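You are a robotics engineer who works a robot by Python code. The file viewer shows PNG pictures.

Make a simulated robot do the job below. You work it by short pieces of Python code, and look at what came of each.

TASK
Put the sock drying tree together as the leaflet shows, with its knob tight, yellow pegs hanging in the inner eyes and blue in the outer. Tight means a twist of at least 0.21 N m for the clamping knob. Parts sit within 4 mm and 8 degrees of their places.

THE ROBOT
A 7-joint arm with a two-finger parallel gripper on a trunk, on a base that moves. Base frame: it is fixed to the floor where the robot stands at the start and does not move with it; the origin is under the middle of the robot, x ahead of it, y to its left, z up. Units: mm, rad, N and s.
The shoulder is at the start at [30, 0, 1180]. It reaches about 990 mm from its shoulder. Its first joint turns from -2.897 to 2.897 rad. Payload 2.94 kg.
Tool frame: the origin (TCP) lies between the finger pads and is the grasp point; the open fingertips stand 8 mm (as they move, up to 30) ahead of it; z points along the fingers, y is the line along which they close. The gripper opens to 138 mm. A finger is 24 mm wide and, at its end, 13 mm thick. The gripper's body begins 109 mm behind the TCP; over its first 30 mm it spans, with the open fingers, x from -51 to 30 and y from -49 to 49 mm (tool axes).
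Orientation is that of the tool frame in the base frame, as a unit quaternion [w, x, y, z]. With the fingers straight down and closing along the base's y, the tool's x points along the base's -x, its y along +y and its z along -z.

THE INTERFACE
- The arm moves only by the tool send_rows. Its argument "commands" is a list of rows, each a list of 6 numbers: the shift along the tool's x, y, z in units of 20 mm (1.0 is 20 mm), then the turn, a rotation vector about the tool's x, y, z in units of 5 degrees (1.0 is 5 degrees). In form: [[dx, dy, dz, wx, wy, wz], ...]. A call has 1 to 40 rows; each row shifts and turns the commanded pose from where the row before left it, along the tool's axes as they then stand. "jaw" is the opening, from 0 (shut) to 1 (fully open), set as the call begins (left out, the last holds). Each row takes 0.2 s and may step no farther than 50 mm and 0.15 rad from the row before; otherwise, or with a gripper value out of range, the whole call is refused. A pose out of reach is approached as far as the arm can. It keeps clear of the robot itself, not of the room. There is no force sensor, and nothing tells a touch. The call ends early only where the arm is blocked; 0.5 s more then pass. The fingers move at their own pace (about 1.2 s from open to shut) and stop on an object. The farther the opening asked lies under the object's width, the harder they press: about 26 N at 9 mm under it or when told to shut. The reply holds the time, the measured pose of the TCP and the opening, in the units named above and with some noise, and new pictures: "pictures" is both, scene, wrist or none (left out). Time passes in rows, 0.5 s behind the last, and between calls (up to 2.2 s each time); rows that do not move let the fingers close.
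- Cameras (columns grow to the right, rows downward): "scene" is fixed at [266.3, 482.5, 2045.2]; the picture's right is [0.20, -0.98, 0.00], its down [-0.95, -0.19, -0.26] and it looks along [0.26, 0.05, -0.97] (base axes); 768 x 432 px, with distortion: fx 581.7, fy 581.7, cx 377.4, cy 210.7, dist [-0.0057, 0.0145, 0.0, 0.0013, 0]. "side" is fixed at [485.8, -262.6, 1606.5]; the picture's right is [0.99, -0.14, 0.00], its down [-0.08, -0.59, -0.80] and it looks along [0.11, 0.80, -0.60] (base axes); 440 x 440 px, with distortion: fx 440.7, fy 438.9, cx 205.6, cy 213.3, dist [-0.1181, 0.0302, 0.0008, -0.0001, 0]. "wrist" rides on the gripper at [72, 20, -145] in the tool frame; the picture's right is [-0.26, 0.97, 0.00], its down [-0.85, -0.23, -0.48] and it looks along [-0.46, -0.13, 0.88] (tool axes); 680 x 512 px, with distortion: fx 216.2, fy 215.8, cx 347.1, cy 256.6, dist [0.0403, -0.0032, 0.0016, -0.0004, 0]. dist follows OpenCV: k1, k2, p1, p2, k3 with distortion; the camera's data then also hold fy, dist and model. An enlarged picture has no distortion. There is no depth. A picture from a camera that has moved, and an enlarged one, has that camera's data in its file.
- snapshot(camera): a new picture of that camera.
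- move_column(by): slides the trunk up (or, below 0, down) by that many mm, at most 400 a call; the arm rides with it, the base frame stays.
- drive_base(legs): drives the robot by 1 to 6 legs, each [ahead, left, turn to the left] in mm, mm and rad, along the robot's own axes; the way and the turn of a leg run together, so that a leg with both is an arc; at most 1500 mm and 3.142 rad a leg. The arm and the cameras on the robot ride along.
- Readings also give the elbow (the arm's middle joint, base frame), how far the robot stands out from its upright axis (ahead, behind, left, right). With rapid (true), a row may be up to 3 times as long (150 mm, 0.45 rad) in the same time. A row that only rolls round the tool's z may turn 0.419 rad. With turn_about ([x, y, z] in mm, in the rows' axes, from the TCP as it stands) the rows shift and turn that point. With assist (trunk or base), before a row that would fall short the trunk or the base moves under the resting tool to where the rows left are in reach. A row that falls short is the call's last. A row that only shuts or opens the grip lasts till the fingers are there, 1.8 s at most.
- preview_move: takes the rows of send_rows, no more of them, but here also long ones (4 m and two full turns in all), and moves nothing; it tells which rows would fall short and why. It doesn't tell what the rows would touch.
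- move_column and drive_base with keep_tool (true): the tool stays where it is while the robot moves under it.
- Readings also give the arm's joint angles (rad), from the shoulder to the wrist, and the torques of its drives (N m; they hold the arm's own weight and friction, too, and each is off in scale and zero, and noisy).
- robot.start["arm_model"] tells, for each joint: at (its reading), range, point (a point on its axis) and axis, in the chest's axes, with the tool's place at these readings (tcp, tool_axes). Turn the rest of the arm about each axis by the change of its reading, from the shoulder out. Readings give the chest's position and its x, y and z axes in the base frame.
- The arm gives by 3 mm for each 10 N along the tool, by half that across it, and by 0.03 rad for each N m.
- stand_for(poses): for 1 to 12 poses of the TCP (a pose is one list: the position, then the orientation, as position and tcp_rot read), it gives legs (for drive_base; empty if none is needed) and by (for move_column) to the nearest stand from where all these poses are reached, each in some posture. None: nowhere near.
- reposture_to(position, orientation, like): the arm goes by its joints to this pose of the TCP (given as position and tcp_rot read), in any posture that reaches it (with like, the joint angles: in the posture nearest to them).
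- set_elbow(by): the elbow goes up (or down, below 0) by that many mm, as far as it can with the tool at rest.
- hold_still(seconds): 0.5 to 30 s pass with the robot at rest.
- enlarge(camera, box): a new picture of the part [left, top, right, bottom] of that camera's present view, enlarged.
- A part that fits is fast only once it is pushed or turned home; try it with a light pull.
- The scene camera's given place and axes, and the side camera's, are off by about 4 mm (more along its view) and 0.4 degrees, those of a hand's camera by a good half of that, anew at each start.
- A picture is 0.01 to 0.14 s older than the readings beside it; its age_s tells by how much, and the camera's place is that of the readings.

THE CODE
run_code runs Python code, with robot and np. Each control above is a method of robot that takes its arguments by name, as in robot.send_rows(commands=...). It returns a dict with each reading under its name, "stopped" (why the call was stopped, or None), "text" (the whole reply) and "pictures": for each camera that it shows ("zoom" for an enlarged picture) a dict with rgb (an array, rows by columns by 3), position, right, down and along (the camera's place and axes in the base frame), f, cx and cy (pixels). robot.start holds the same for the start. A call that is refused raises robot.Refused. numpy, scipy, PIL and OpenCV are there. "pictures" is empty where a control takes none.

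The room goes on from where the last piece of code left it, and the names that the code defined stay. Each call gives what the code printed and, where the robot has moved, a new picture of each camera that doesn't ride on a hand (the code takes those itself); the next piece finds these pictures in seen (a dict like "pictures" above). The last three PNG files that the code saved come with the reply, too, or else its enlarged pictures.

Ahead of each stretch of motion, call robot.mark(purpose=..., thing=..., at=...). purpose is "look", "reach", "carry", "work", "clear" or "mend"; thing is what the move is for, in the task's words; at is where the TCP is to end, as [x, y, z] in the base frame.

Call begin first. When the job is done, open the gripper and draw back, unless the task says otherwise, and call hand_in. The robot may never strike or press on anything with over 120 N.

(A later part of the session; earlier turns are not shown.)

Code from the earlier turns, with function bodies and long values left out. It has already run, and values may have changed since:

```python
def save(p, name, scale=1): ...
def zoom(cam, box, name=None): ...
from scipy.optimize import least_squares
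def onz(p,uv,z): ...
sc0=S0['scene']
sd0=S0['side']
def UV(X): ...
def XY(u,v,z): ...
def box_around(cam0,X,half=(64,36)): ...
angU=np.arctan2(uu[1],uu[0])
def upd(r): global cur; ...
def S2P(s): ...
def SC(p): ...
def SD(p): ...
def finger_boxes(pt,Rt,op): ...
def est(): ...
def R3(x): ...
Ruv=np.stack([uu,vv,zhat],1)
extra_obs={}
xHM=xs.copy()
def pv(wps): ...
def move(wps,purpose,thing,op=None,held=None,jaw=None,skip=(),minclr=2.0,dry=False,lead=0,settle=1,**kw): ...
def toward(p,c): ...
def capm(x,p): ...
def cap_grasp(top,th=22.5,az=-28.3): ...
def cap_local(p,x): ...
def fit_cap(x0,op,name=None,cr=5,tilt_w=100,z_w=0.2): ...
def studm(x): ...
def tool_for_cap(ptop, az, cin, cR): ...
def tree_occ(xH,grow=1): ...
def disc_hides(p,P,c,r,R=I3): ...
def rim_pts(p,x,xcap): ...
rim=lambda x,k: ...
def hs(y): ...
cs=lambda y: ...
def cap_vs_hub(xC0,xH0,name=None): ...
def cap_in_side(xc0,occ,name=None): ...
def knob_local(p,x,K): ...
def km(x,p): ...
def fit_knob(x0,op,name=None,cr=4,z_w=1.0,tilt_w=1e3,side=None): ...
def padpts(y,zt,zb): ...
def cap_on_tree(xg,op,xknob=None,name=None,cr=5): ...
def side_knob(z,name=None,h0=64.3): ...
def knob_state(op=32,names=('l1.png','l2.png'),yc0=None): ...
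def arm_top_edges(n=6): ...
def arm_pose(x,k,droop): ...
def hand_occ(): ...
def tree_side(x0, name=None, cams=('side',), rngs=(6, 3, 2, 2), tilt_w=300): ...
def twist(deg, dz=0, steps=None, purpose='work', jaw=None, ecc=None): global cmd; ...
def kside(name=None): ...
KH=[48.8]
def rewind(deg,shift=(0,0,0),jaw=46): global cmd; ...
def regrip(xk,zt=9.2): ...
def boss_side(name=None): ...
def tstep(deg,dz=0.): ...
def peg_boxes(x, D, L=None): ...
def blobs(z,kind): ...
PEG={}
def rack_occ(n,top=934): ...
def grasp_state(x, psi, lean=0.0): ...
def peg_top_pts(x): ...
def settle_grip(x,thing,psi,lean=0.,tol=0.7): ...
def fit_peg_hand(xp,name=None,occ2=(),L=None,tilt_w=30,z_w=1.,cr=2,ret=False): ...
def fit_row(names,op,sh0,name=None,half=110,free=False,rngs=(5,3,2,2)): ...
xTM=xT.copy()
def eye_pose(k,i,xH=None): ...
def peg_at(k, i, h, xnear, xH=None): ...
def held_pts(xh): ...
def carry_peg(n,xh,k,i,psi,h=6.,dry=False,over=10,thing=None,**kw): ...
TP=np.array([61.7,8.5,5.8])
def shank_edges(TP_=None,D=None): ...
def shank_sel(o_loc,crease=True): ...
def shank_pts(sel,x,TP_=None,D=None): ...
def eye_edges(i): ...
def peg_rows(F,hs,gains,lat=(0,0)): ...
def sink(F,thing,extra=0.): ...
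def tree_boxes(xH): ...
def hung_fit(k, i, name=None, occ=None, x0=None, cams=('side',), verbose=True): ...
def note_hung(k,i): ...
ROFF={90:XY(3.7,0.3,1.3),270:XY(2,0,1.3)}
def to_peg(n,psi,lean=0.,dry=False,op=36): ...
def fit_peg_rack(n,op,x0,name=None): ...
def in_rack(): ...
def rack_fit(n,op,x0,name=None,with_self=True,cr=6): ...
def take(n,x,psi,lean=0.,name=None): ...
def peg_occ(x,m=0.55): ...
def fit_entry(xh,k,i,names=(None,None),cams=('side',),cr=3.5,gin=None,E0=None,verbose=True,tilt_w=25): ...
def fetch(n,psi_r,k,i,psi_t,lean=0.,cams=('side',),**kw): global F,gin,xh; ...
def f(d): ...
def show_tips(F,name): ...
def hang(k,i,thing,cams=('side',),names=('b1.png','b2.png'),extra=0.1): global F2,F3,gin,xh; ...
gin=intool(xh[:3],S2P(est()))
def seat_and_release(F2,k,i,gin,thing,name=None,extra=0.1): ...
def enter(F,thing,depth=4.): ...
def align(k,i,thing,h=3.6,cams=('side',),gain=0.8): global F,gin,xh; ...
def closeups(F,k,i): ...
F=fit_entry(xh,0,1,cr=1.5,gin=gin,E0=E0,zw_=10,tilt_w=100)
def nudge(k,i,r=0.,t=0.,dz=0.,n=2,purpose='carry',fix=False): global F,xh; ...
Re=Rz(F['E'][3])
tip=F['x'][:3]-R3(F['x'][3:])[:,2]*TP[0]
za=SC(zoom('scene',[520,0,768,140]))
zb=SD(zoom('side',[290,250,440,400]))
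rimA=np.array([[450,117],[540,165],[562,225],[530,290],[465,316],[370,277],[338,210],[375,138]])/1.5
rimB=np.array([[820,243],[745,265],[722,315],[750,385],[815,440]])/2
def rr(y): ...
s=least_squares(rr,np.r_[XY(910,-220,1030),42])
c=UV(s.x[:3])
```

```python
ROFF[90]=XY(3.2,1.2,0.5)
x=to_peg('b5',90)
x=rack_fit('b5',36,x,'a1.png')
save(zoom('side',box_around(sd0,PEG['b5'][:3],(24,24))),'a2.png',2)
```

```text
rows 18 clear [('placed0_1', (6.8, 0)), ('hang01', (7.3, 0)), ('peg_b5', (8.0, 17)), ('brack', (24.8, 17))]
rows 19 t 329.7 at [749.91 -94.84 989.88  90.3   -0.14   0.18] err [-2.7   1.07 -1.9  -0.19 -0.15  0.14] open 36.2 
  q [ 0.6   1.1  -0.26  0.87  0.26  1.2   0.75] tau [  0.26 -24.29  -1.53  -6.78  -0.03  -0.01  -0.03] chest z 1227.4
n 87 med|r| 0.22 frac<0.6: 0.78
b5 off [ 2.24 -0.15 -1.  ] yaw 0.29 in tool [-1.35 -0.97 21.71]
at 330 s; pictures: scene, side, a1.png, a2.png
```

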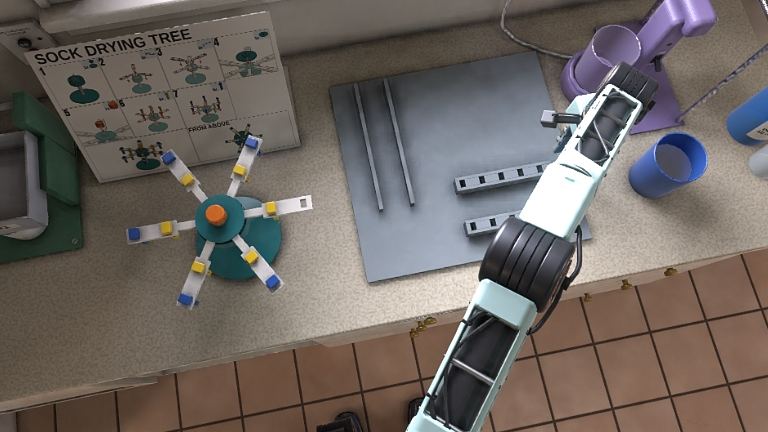

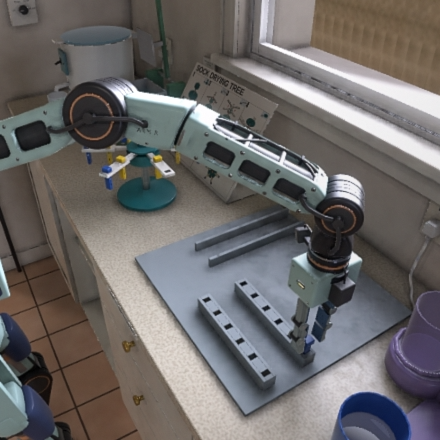

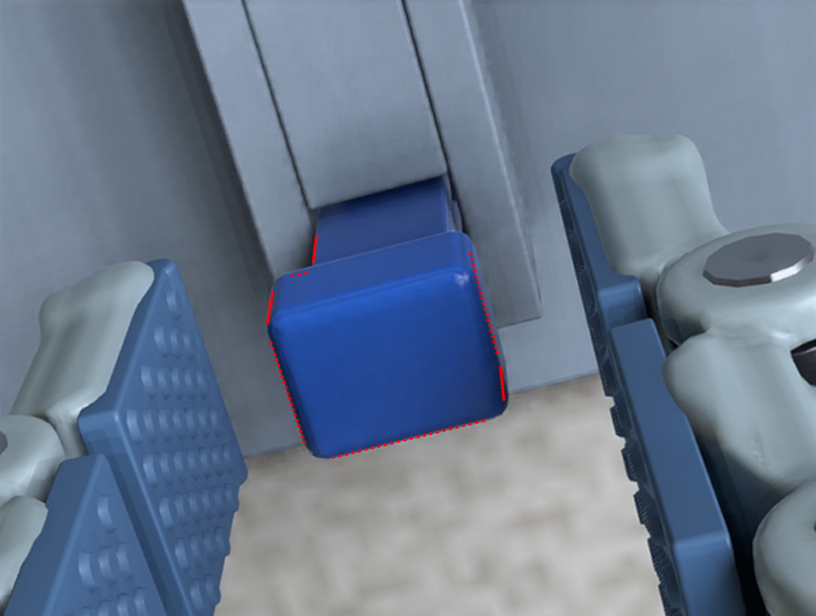

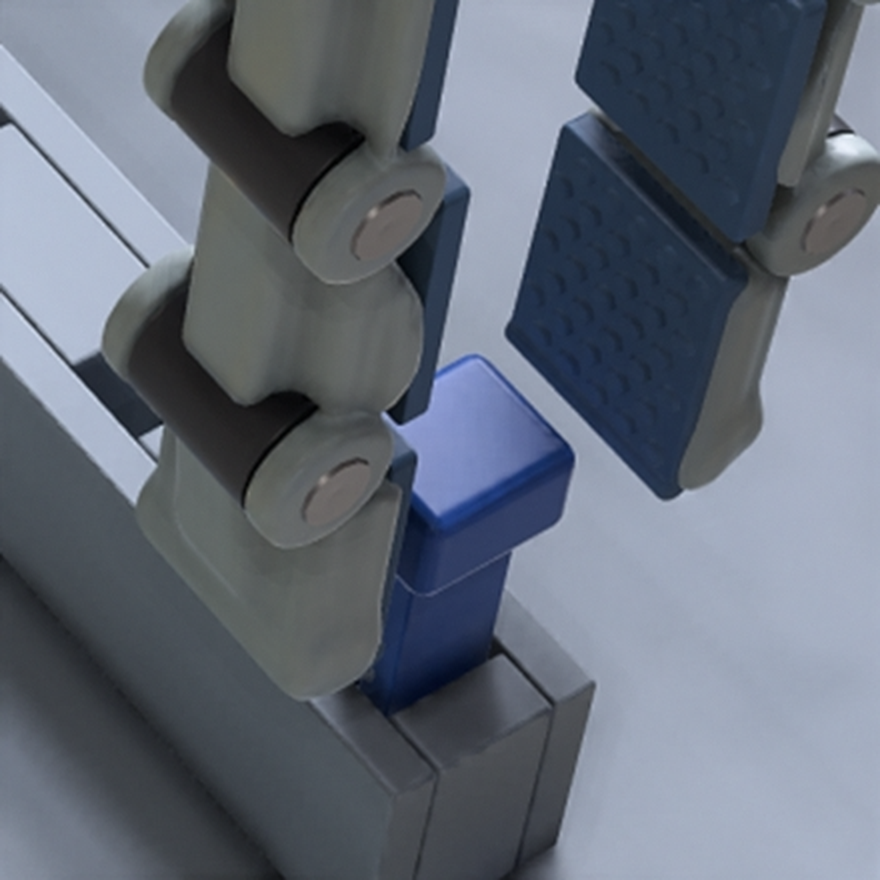

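```python
pt,Rt=S2P(est()); x[:3]=pt+Rt@np.array([-1.0,-0.8,21.0])
d=settle_grip(x,'blue peg',90,tol=0.7); print(d,cur['op'])
pt,Rt=S2P(est()); gin=np.array([0,0.1,20.2]); xh=x.copy(); xh[:3]=pt+Rt@gin
xh=carry_peg('b5',xh,5,1,90.2)
F=fit_entry(xh,5,1,('a1.png','a2.png'),gin=gin,zw_=1.5)
```

```text
rows 1 t 331.0 at [748.67 -97.36 989.11  90.31  -0.03   0.05] err [-3.16 -0.45 -1.87 -0.33 -0.03  0.01] open 19.7 
  q [ 0.6   1.1  -0.26  0.87  0.26  1.19  0.74] tau [  0.19 -23.8   -1.78  -7.59  -0.04   0.03   0.01] chest z 1227.4
[-0.79 -0.99 -0.8   0.14  0.    0.  ] 19.7
rows 17 clear [('placed5_1', (5.7, 16)), ('counter', (6.8, 0)), ('hang50', (43.9, 16)), ('cup', (46.8, 0))]
rows 18 t 334.9 at [ 728.78  415.68 1144.34   90.33   -0.      0.17] err [-1.13  0.22 -3.08 -0.22 -0.    0.13] open 19.7 
  q [-0.32  0.39 -0.21  1.66  0.09  1.1   1.64] tau [  0.27 -15.76  -1.14  -7.1    0.05  -0.03  -0.08] chest z 1227.4
med|r| 0.17 [(60, 0.24), (52, 0.09), (38, 0.07), (95, 0.17), (109, 0.27), (89, 0.2), (27, 0.36)] across [12, 14, 38, 18]
tip-eye (radial,tang,up) [-1.2   0.7   7.57] axis [-0.29 -0.57] yaw 0.43 | eye shift [-0.14 -0.47 -0.7 ] -0.53 in tool [ 1.04  0.05 19.33] was [ 0.   0.1 20.2]
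at 335 s; pictures: scene, side, a1.png, a2.png
```

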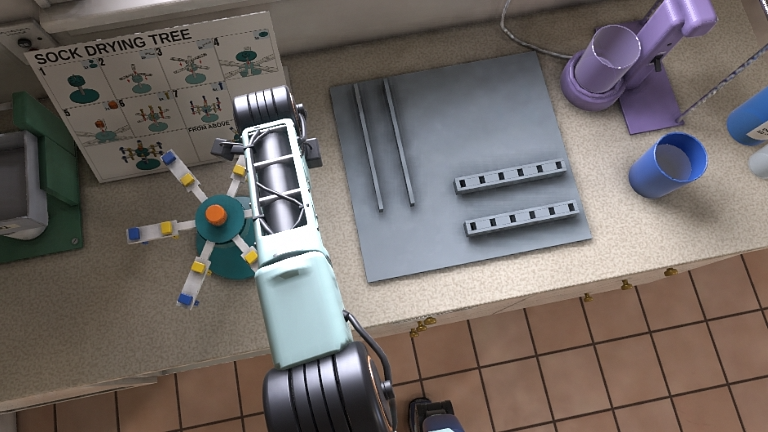

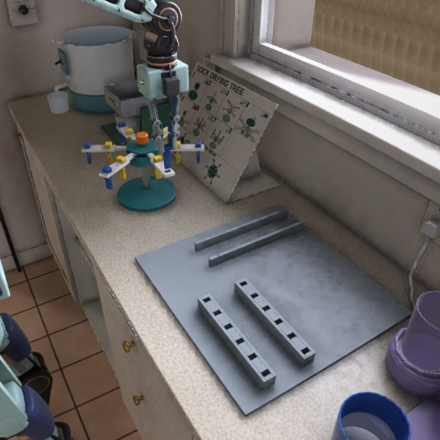

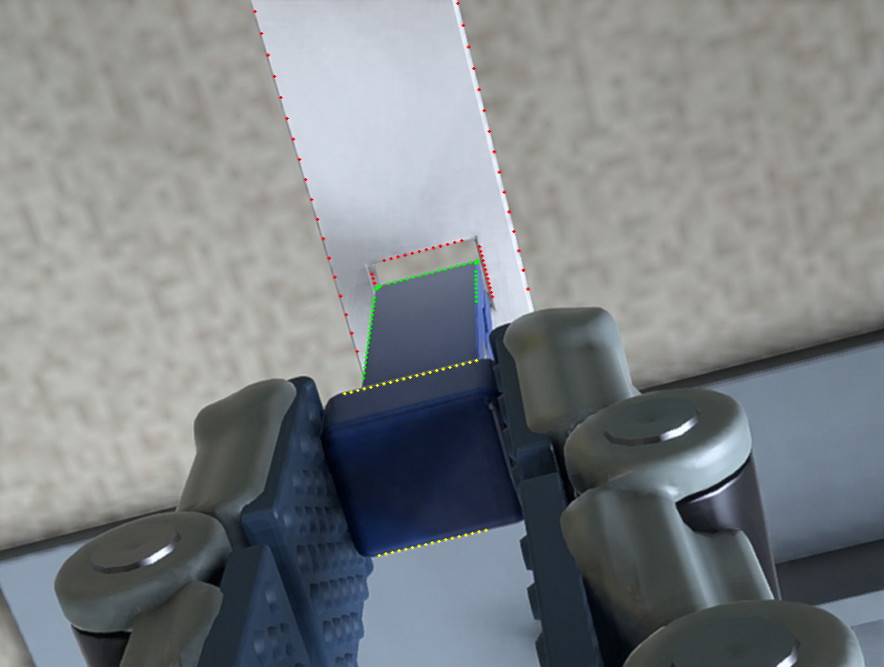

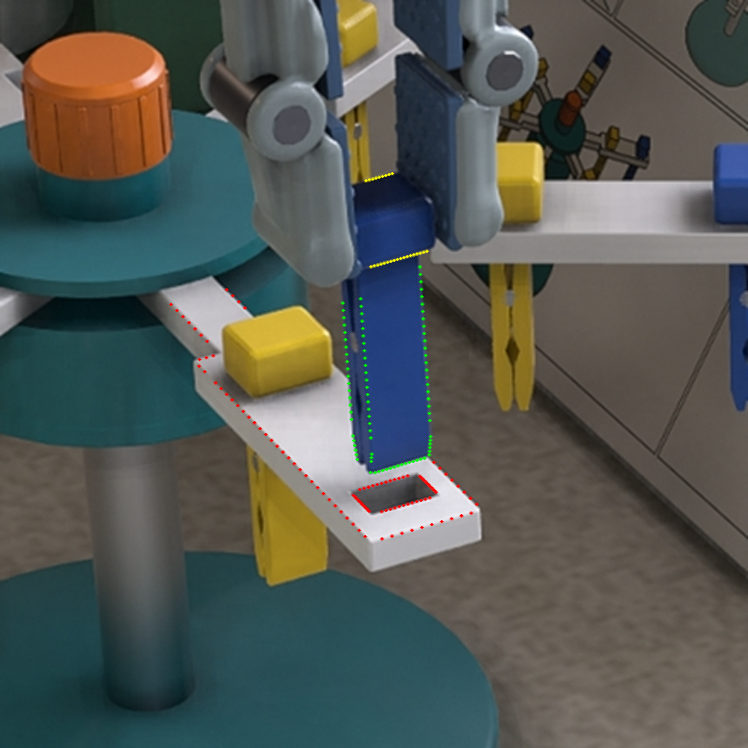

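```python
align(5,1,'blue peg',h=3.2,gain=0.7)
if np.hypot(*F['rel'][:2])<1.2:
    hang(5,1,'blue peg',extra=-0.4,names=(None,'b2.png'))
    y_,xp=hung_fit(5,1,'b3.png',occ=finger_boxes(*S2P(est()),36))
```

```text
med|r| 0.20 [(59, 0.35), (52, 0.18), (38, 0.09), (96, 0.23), (92, 0.36), (91, 0.2), (27, 0.17)] across [12, 14, 38, 18]
tip-eye (radial,tang,up) [0.98 0.15 2.43] axis [-0.1  -0.18] yaw 0.26 | eye shift [-0.1   0.87  0.1 ] -0.74 in tool [ 1.06  0.02 19.3 ] was [ 1.04  0.05 19.33]
rows 4 t 336.6 at [ 727.46  413.78 1133.66   89.87   -0.6     0.25] err [-2.56 -1.22 -3.47 -0.18 -0.06 -0.08] open 19.7 
  q [-0.31  0.41 -0.21  1.67  0.1   1.08  1.64] tau [  0.28 -15.27  -0.83  -7.08   0.04   0.13   0.02] chest z 1227.4
med|r| 0.27 [(29, 0.4), (31, 0.48), (38, 0.12), (63, 0.22), (63, 0.39), (68, 0.27), (27, 0.26)] across [0, 0, 38, 6]
tip-eye (radial,tang,up) [ 0.55 -0.79 -3.14] axis [-0.02 -0.03] yaw -0.05 | eye shift [ 0.67  1.23 -0.26] -0.64 in tool [ 1.06  0.02 19.3 ] was [ 1.06  0.02 19.3 ]
rows 5 t 337.8 at [ 729.55  414.93 1088.22   89.78   -0.65    0.13] err [-1.28 -0.6  -2.53 -0.29 -0.1  -0.21] open 19.7 
  q [-0.3   0.47 -0.2   1.72  0.11  0.97  1.63] tau [ -1.11 -15.48  -0.29  -6.88   0.3   -0.15   0.08] chest z 1227.5
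med|r| 0.36 [(22, 0.76), (38, 0.33), (49, 0.39), (18, 0.18), (72, 0.32), (27, 0.72)] across [5, 38, 11]
tip-eye (radial,tang,up) [ -0.29   0.03 -49.54] axis [-0.   -0.02] yaw -0.42 | eye shift [ 0.65  0.99 -0.22] -0.24 in tool [ 1.11  0.02 19.3 ] was [ 1.06  0.02 19.3 ]
gap 0.36
(5, 1) head off (rad,tang,gap) [-7.46  4.1  -4.81] tilt,yaw [-0.49 -0.76  1.3 ] | arm [ 0.1  -1.07 -0.04] -0.54 med 0.11 [21, 73, 76]
at 339 s; pictures: scene, side, a2.png, b2.png, b3.png
```

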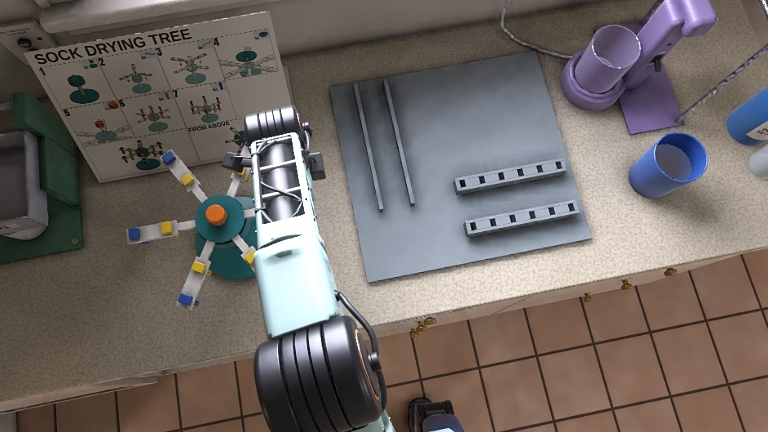

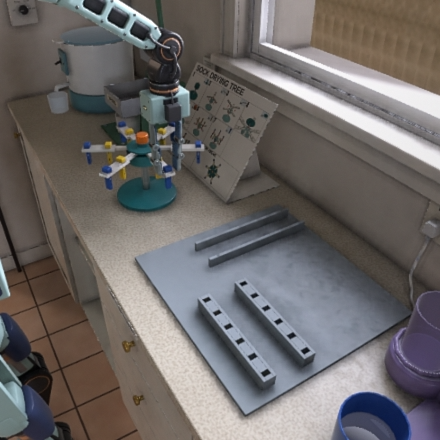

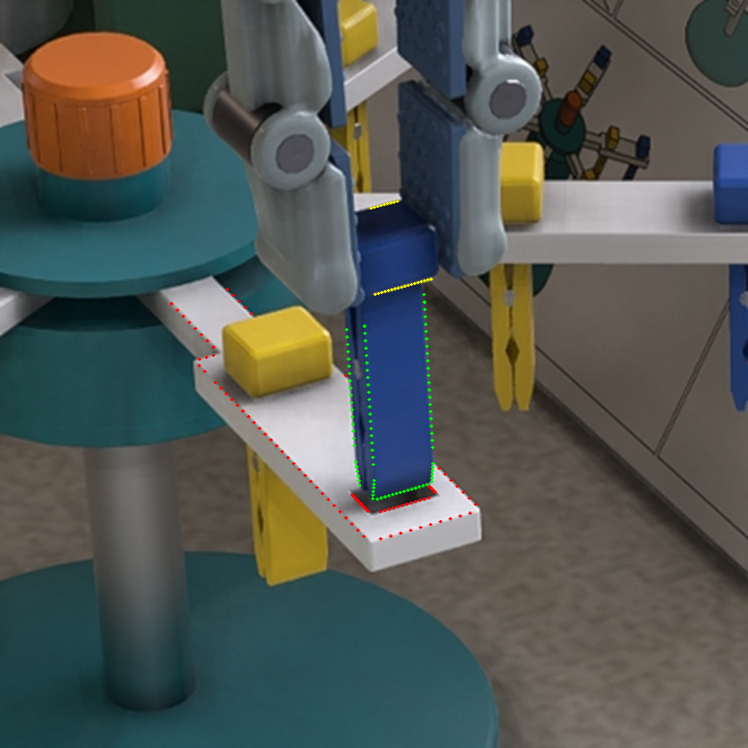

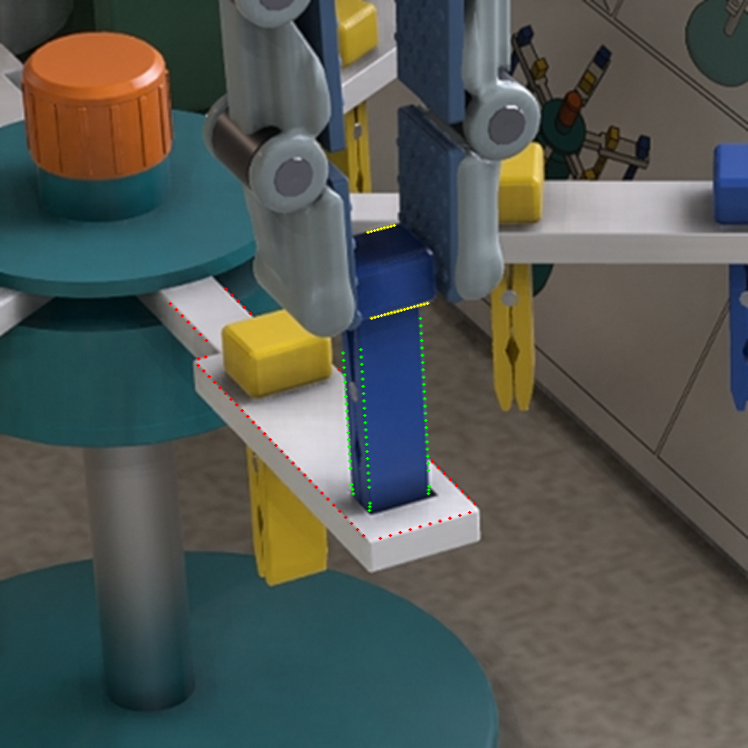

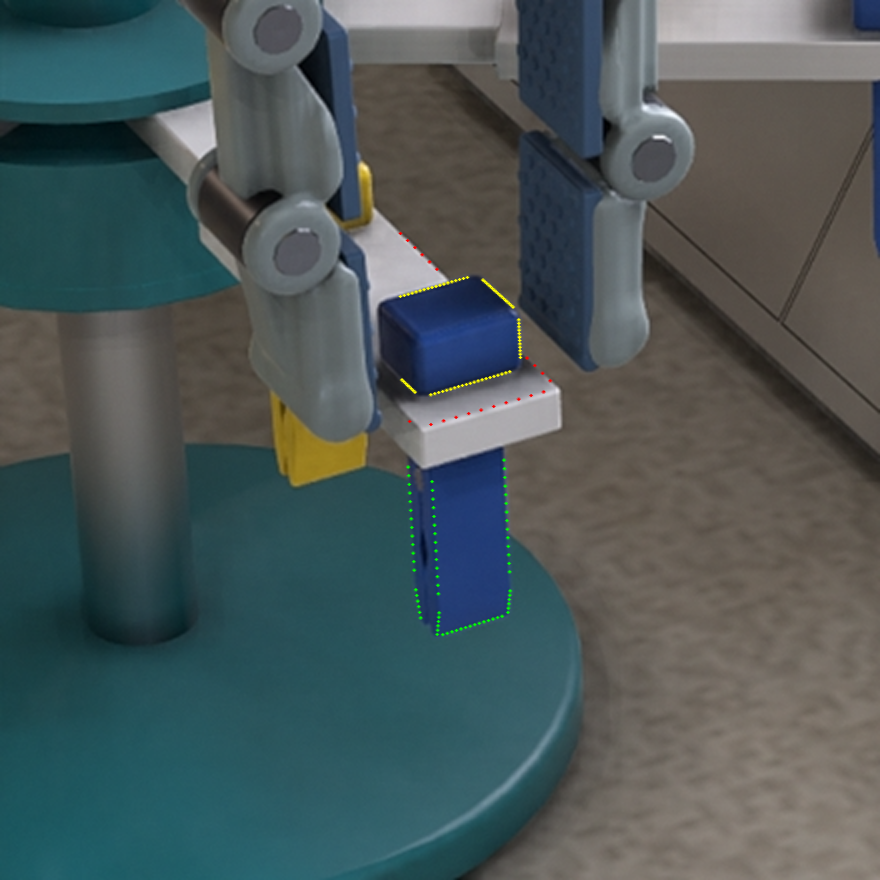

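```python
e=est(); g=np.array([490,330,1150,90,-0.08,-0.18])
wps=[e+[0,0,50,0,0,0],g]
print(pv(wps))
move(wps,'clear','sock drying tree',op=80,jaw=80,blend=[(25,50)],settle=0)
za=zoom('scene',box_around(sc0,xHM[:3],(112,104))); save(za,'a1.png',1.7)
zb=zoom('side',box_around(sd0,xHM[:3]-[0,0,40],(72,60))); save(zb,'a2.png',2.2)
```

```text
every row is in reach
rows 9 clear [('placed5_1', (26.7, 0)), ('hang51', (29.7, 0)), ('hang50', (46.4, 0)), ('placed5_0', (67.0, 0))]
rows 9 t 340.9 at [ 487.99  331.86 1150.84   89.71    0.11   -0.18] err [-2.81  1.43 -1.33 -0.34  0.11 -0.22] open 80.4 
  q [-0.27 -0.29 -0.25  2.42 -0.09  1.01  1.64] tau [-0.04 -3.97  0.78 -7.28  0.03  0.07  0.08] chest z 1227.4
at 341 s; pictures: scene, side, a1.png, a2.png
```

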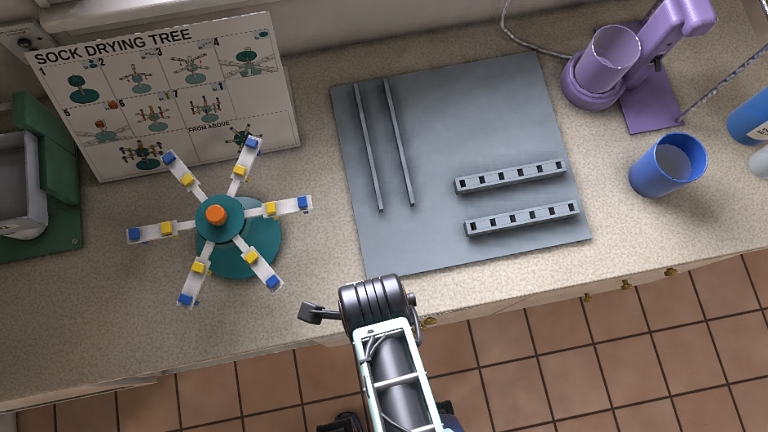

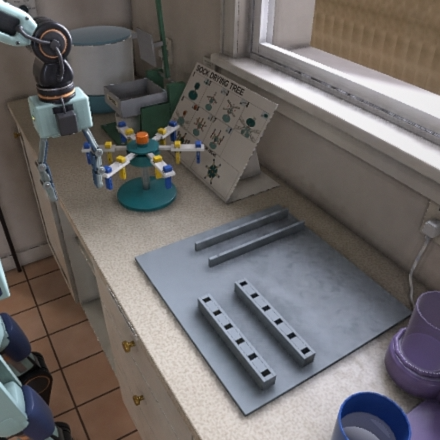

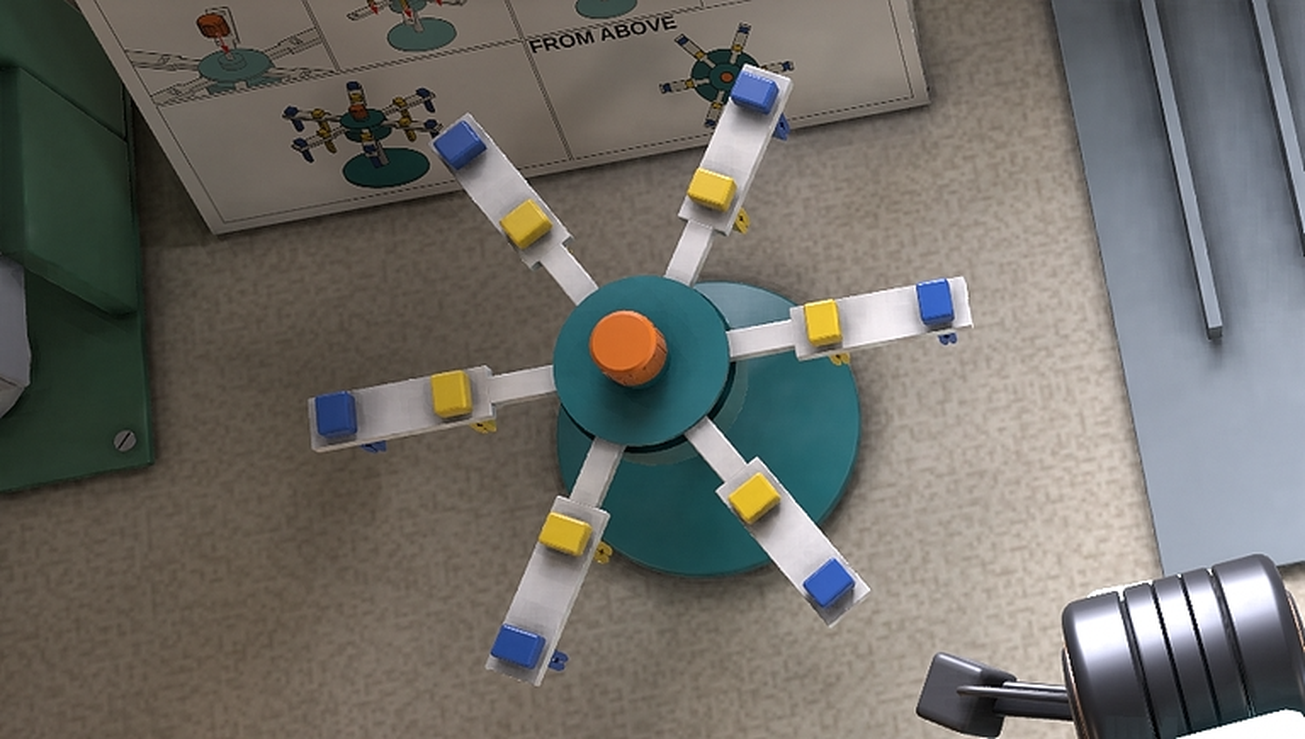

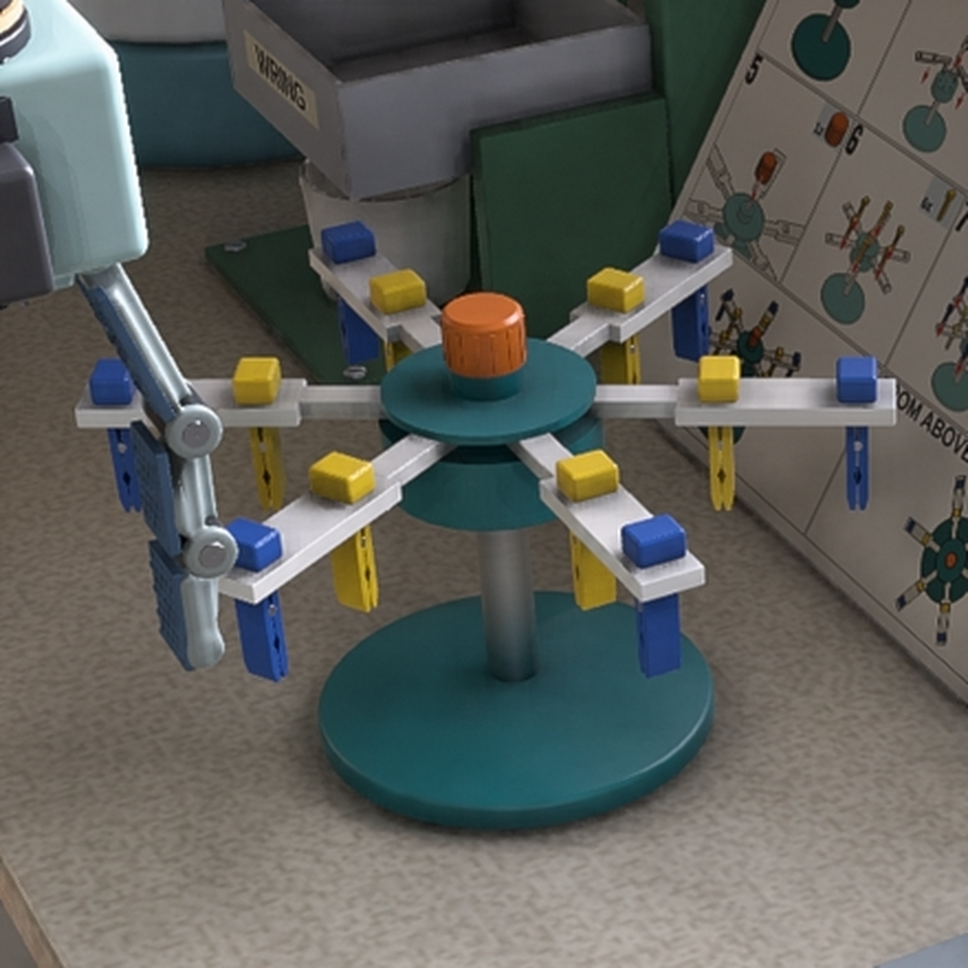

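```python
occ=finger_boxes(*S2P(est()),80)
for i in (0,1):
    for k in range(6):
        y_,xp=hung_fit(k,i,None,occ=occ,cams=('side','scene'))
KH[0]=45.1; kside()
xT=tree_side(np.r_[xTM[:6],0],None,cams=('side','scene'),tilt_w=50); print('start of pegs',UV(xTM[:3]),np.degrees(xTM[3]-angU))
p0=robot.start['pictures']; pc=robot.snapshot(camera='scene')['pictures']['scene']; ps=robot.snapshot(camera='side')['pictures']['side']
save(np.vstack([p0['scene']['rgb'],pc['rgb']]),'a1.png',1.3)
if 'side' in p0: save(np.hstack([p0['side']['rgb'],ps['rgb']]),'a2.png',1.5)
```

```text
(0, 0) head off (rad,tang,gap) [0.3  0.3  0.12] tilt,yaw [3.42 0.35 0.44] | arm [ 0.25 -1.08 -0.36] -0.61 med 0.28 [77, 41, 99, 67, 14, 100]
(1, 0) head off (rad,tang,gap) [ 0.24  0.24 -0.16] tilt,yaw [-1.3   1.24 -1.73] | arm [-0.46 -0.24  0.43] -0.24 med 0.24 [58, 25, 100, 79, 3, 100]
(2, 0) head off (rad,tang,gap) [-0.28  0.24  0.34] tilt,yaw [0.06 0.05 0.38] | arm [-0.01  0.12 -0.35] -0.13 med 0.20 [51, 6, 100, 77, 21, 100]
(3, 0) head off (rad,tang,gap) [0.08 0.56 0.54] tilt,yaw [ 0.15 -0.08 -0.04] | arm [ 0.07  0.33 -0.43] 0.16 med 0.22 [27, 53, 80, 67, 26, 100]
(4, 0) head off (rad,tang,gap) [ 0.47 -0.71 -0.09] tilt,yaw [ 0.9  -0.63 -1.1 ] | arm [0.51 0.22 0.09] 0.13 med 0.25 [51, 70, 100, 90, 100]
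(5, 0) head off (rad,tang,gap) [-0.7  -0.03  0.37] tilt,yaw [-0.12 -0.11  0.59] | arm [ 0.32 -0.08 -0.48] -0.40 med 0.25 [63, 56, 100, 78, 20, 100]
(0, 1) head off (rad,tang,gap) [-0.29 -0.31  0.29] tilt,yaw [-0.09  0.2   0.35] | arm [ 0.29 -1.6  -0.5 ] -0.63 med 0.26 [69, 46, 100, 64, 31, 100]
(1, 1) head off (rad,tang,gap) [ 0.09  0.92 -0.48] tilt,yaw [-0.34  0.26 -0.66] | arm [-0.55 -0.48  0.5 ] -0.22 med 0.22 [58, 58, 100, 77, 100]
(2, 1) head off (rad,tang,gap) [-0.41  0.07  0.62] tilt,yaw [ 0.23  0.51 -0.02] | arm [-0.   -0.06 -0.47] -0.12 med 0.25 [51, 56, 100, 77, 24, 100]
(3, 1) head off (rad,tang,gap) [ 1.39  0.25 -0.56] tilt,yaw [-0.18  0.22  0.73] | arm [-0.29  0.52 -0.32] 0.11 med 0.25 [17, 12, 52, 19, 100]
(4, 1) head off (rad,tang,gap) [ 0.35  0.17 -0.42] tilt,yaw [ 0.05 -0.12  0.2 ] | arm [0.52 0.42 0.21] 0.27 med 0.24 [50, 63, 45, 74, 100]
(5, 1) head off (rad,tang,gap) [-0.86  0.32  0.13] tilt,yaw [-0.08 -0.18 -0.01] | arm [ 0.33 -0.42 -0.48] -0.38 med 0.28 [62, 73, 100, 78, 20, 100]
knob lateral 0.18 top above hub 45.00 n 54
n 600 med|r| 0.76 [297, 300] of [324, 396]
tree [ 726.99  563.96 1048.97] yaw -29.42 tilt [0.03 0.13] droop 0.11
start of pegs [ 727.27  564.65 1049.09] -29.39023124229173
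at 341 s; pictures: a1.png, a2.png
```

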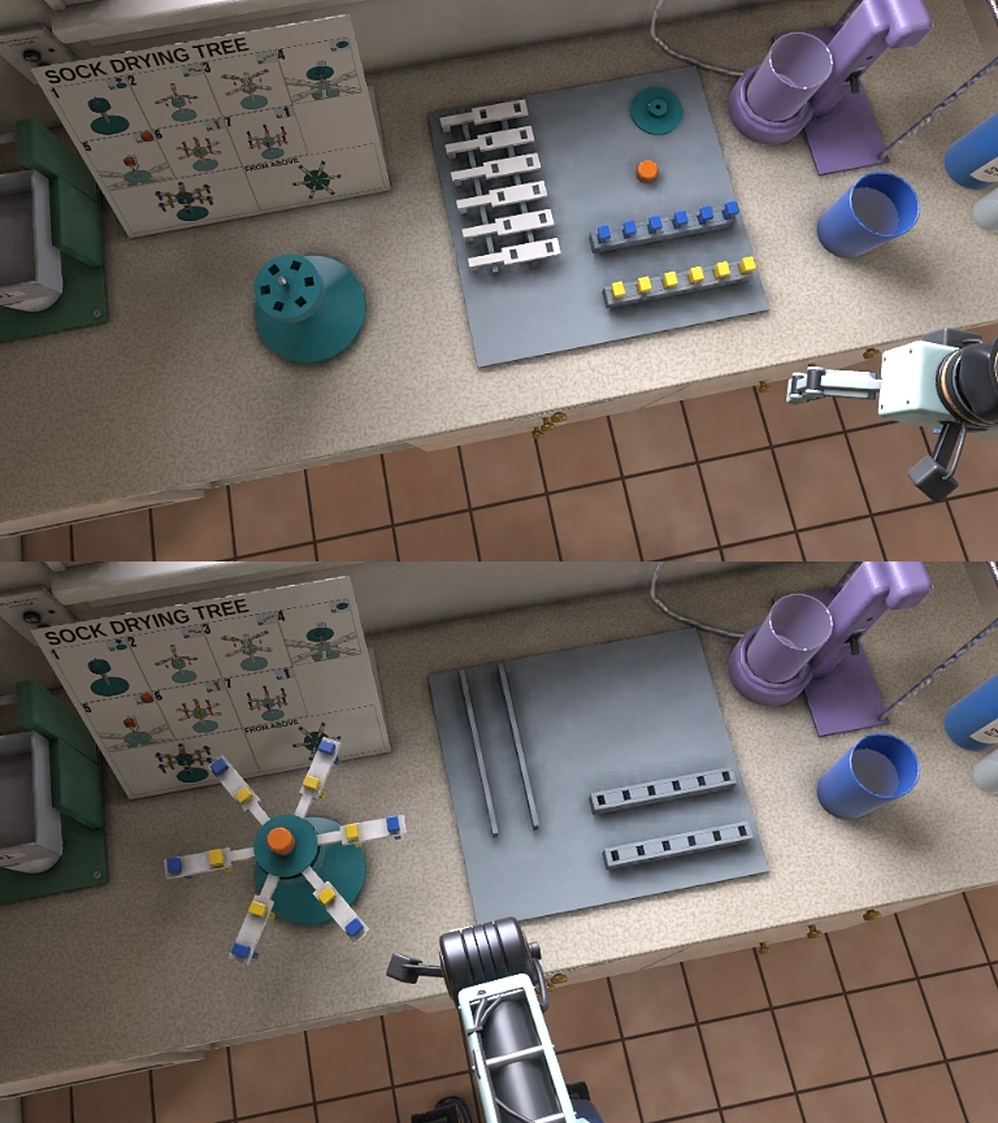

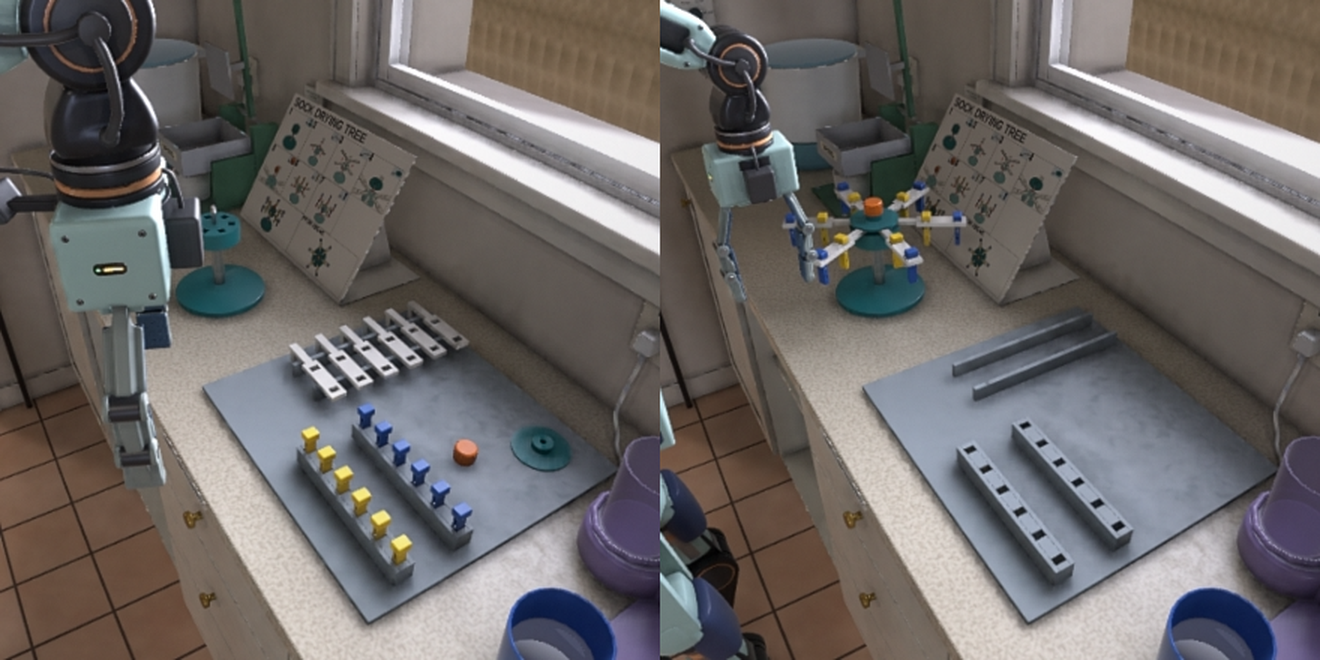

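Request:
hand_in()

```text
Handed in.
```

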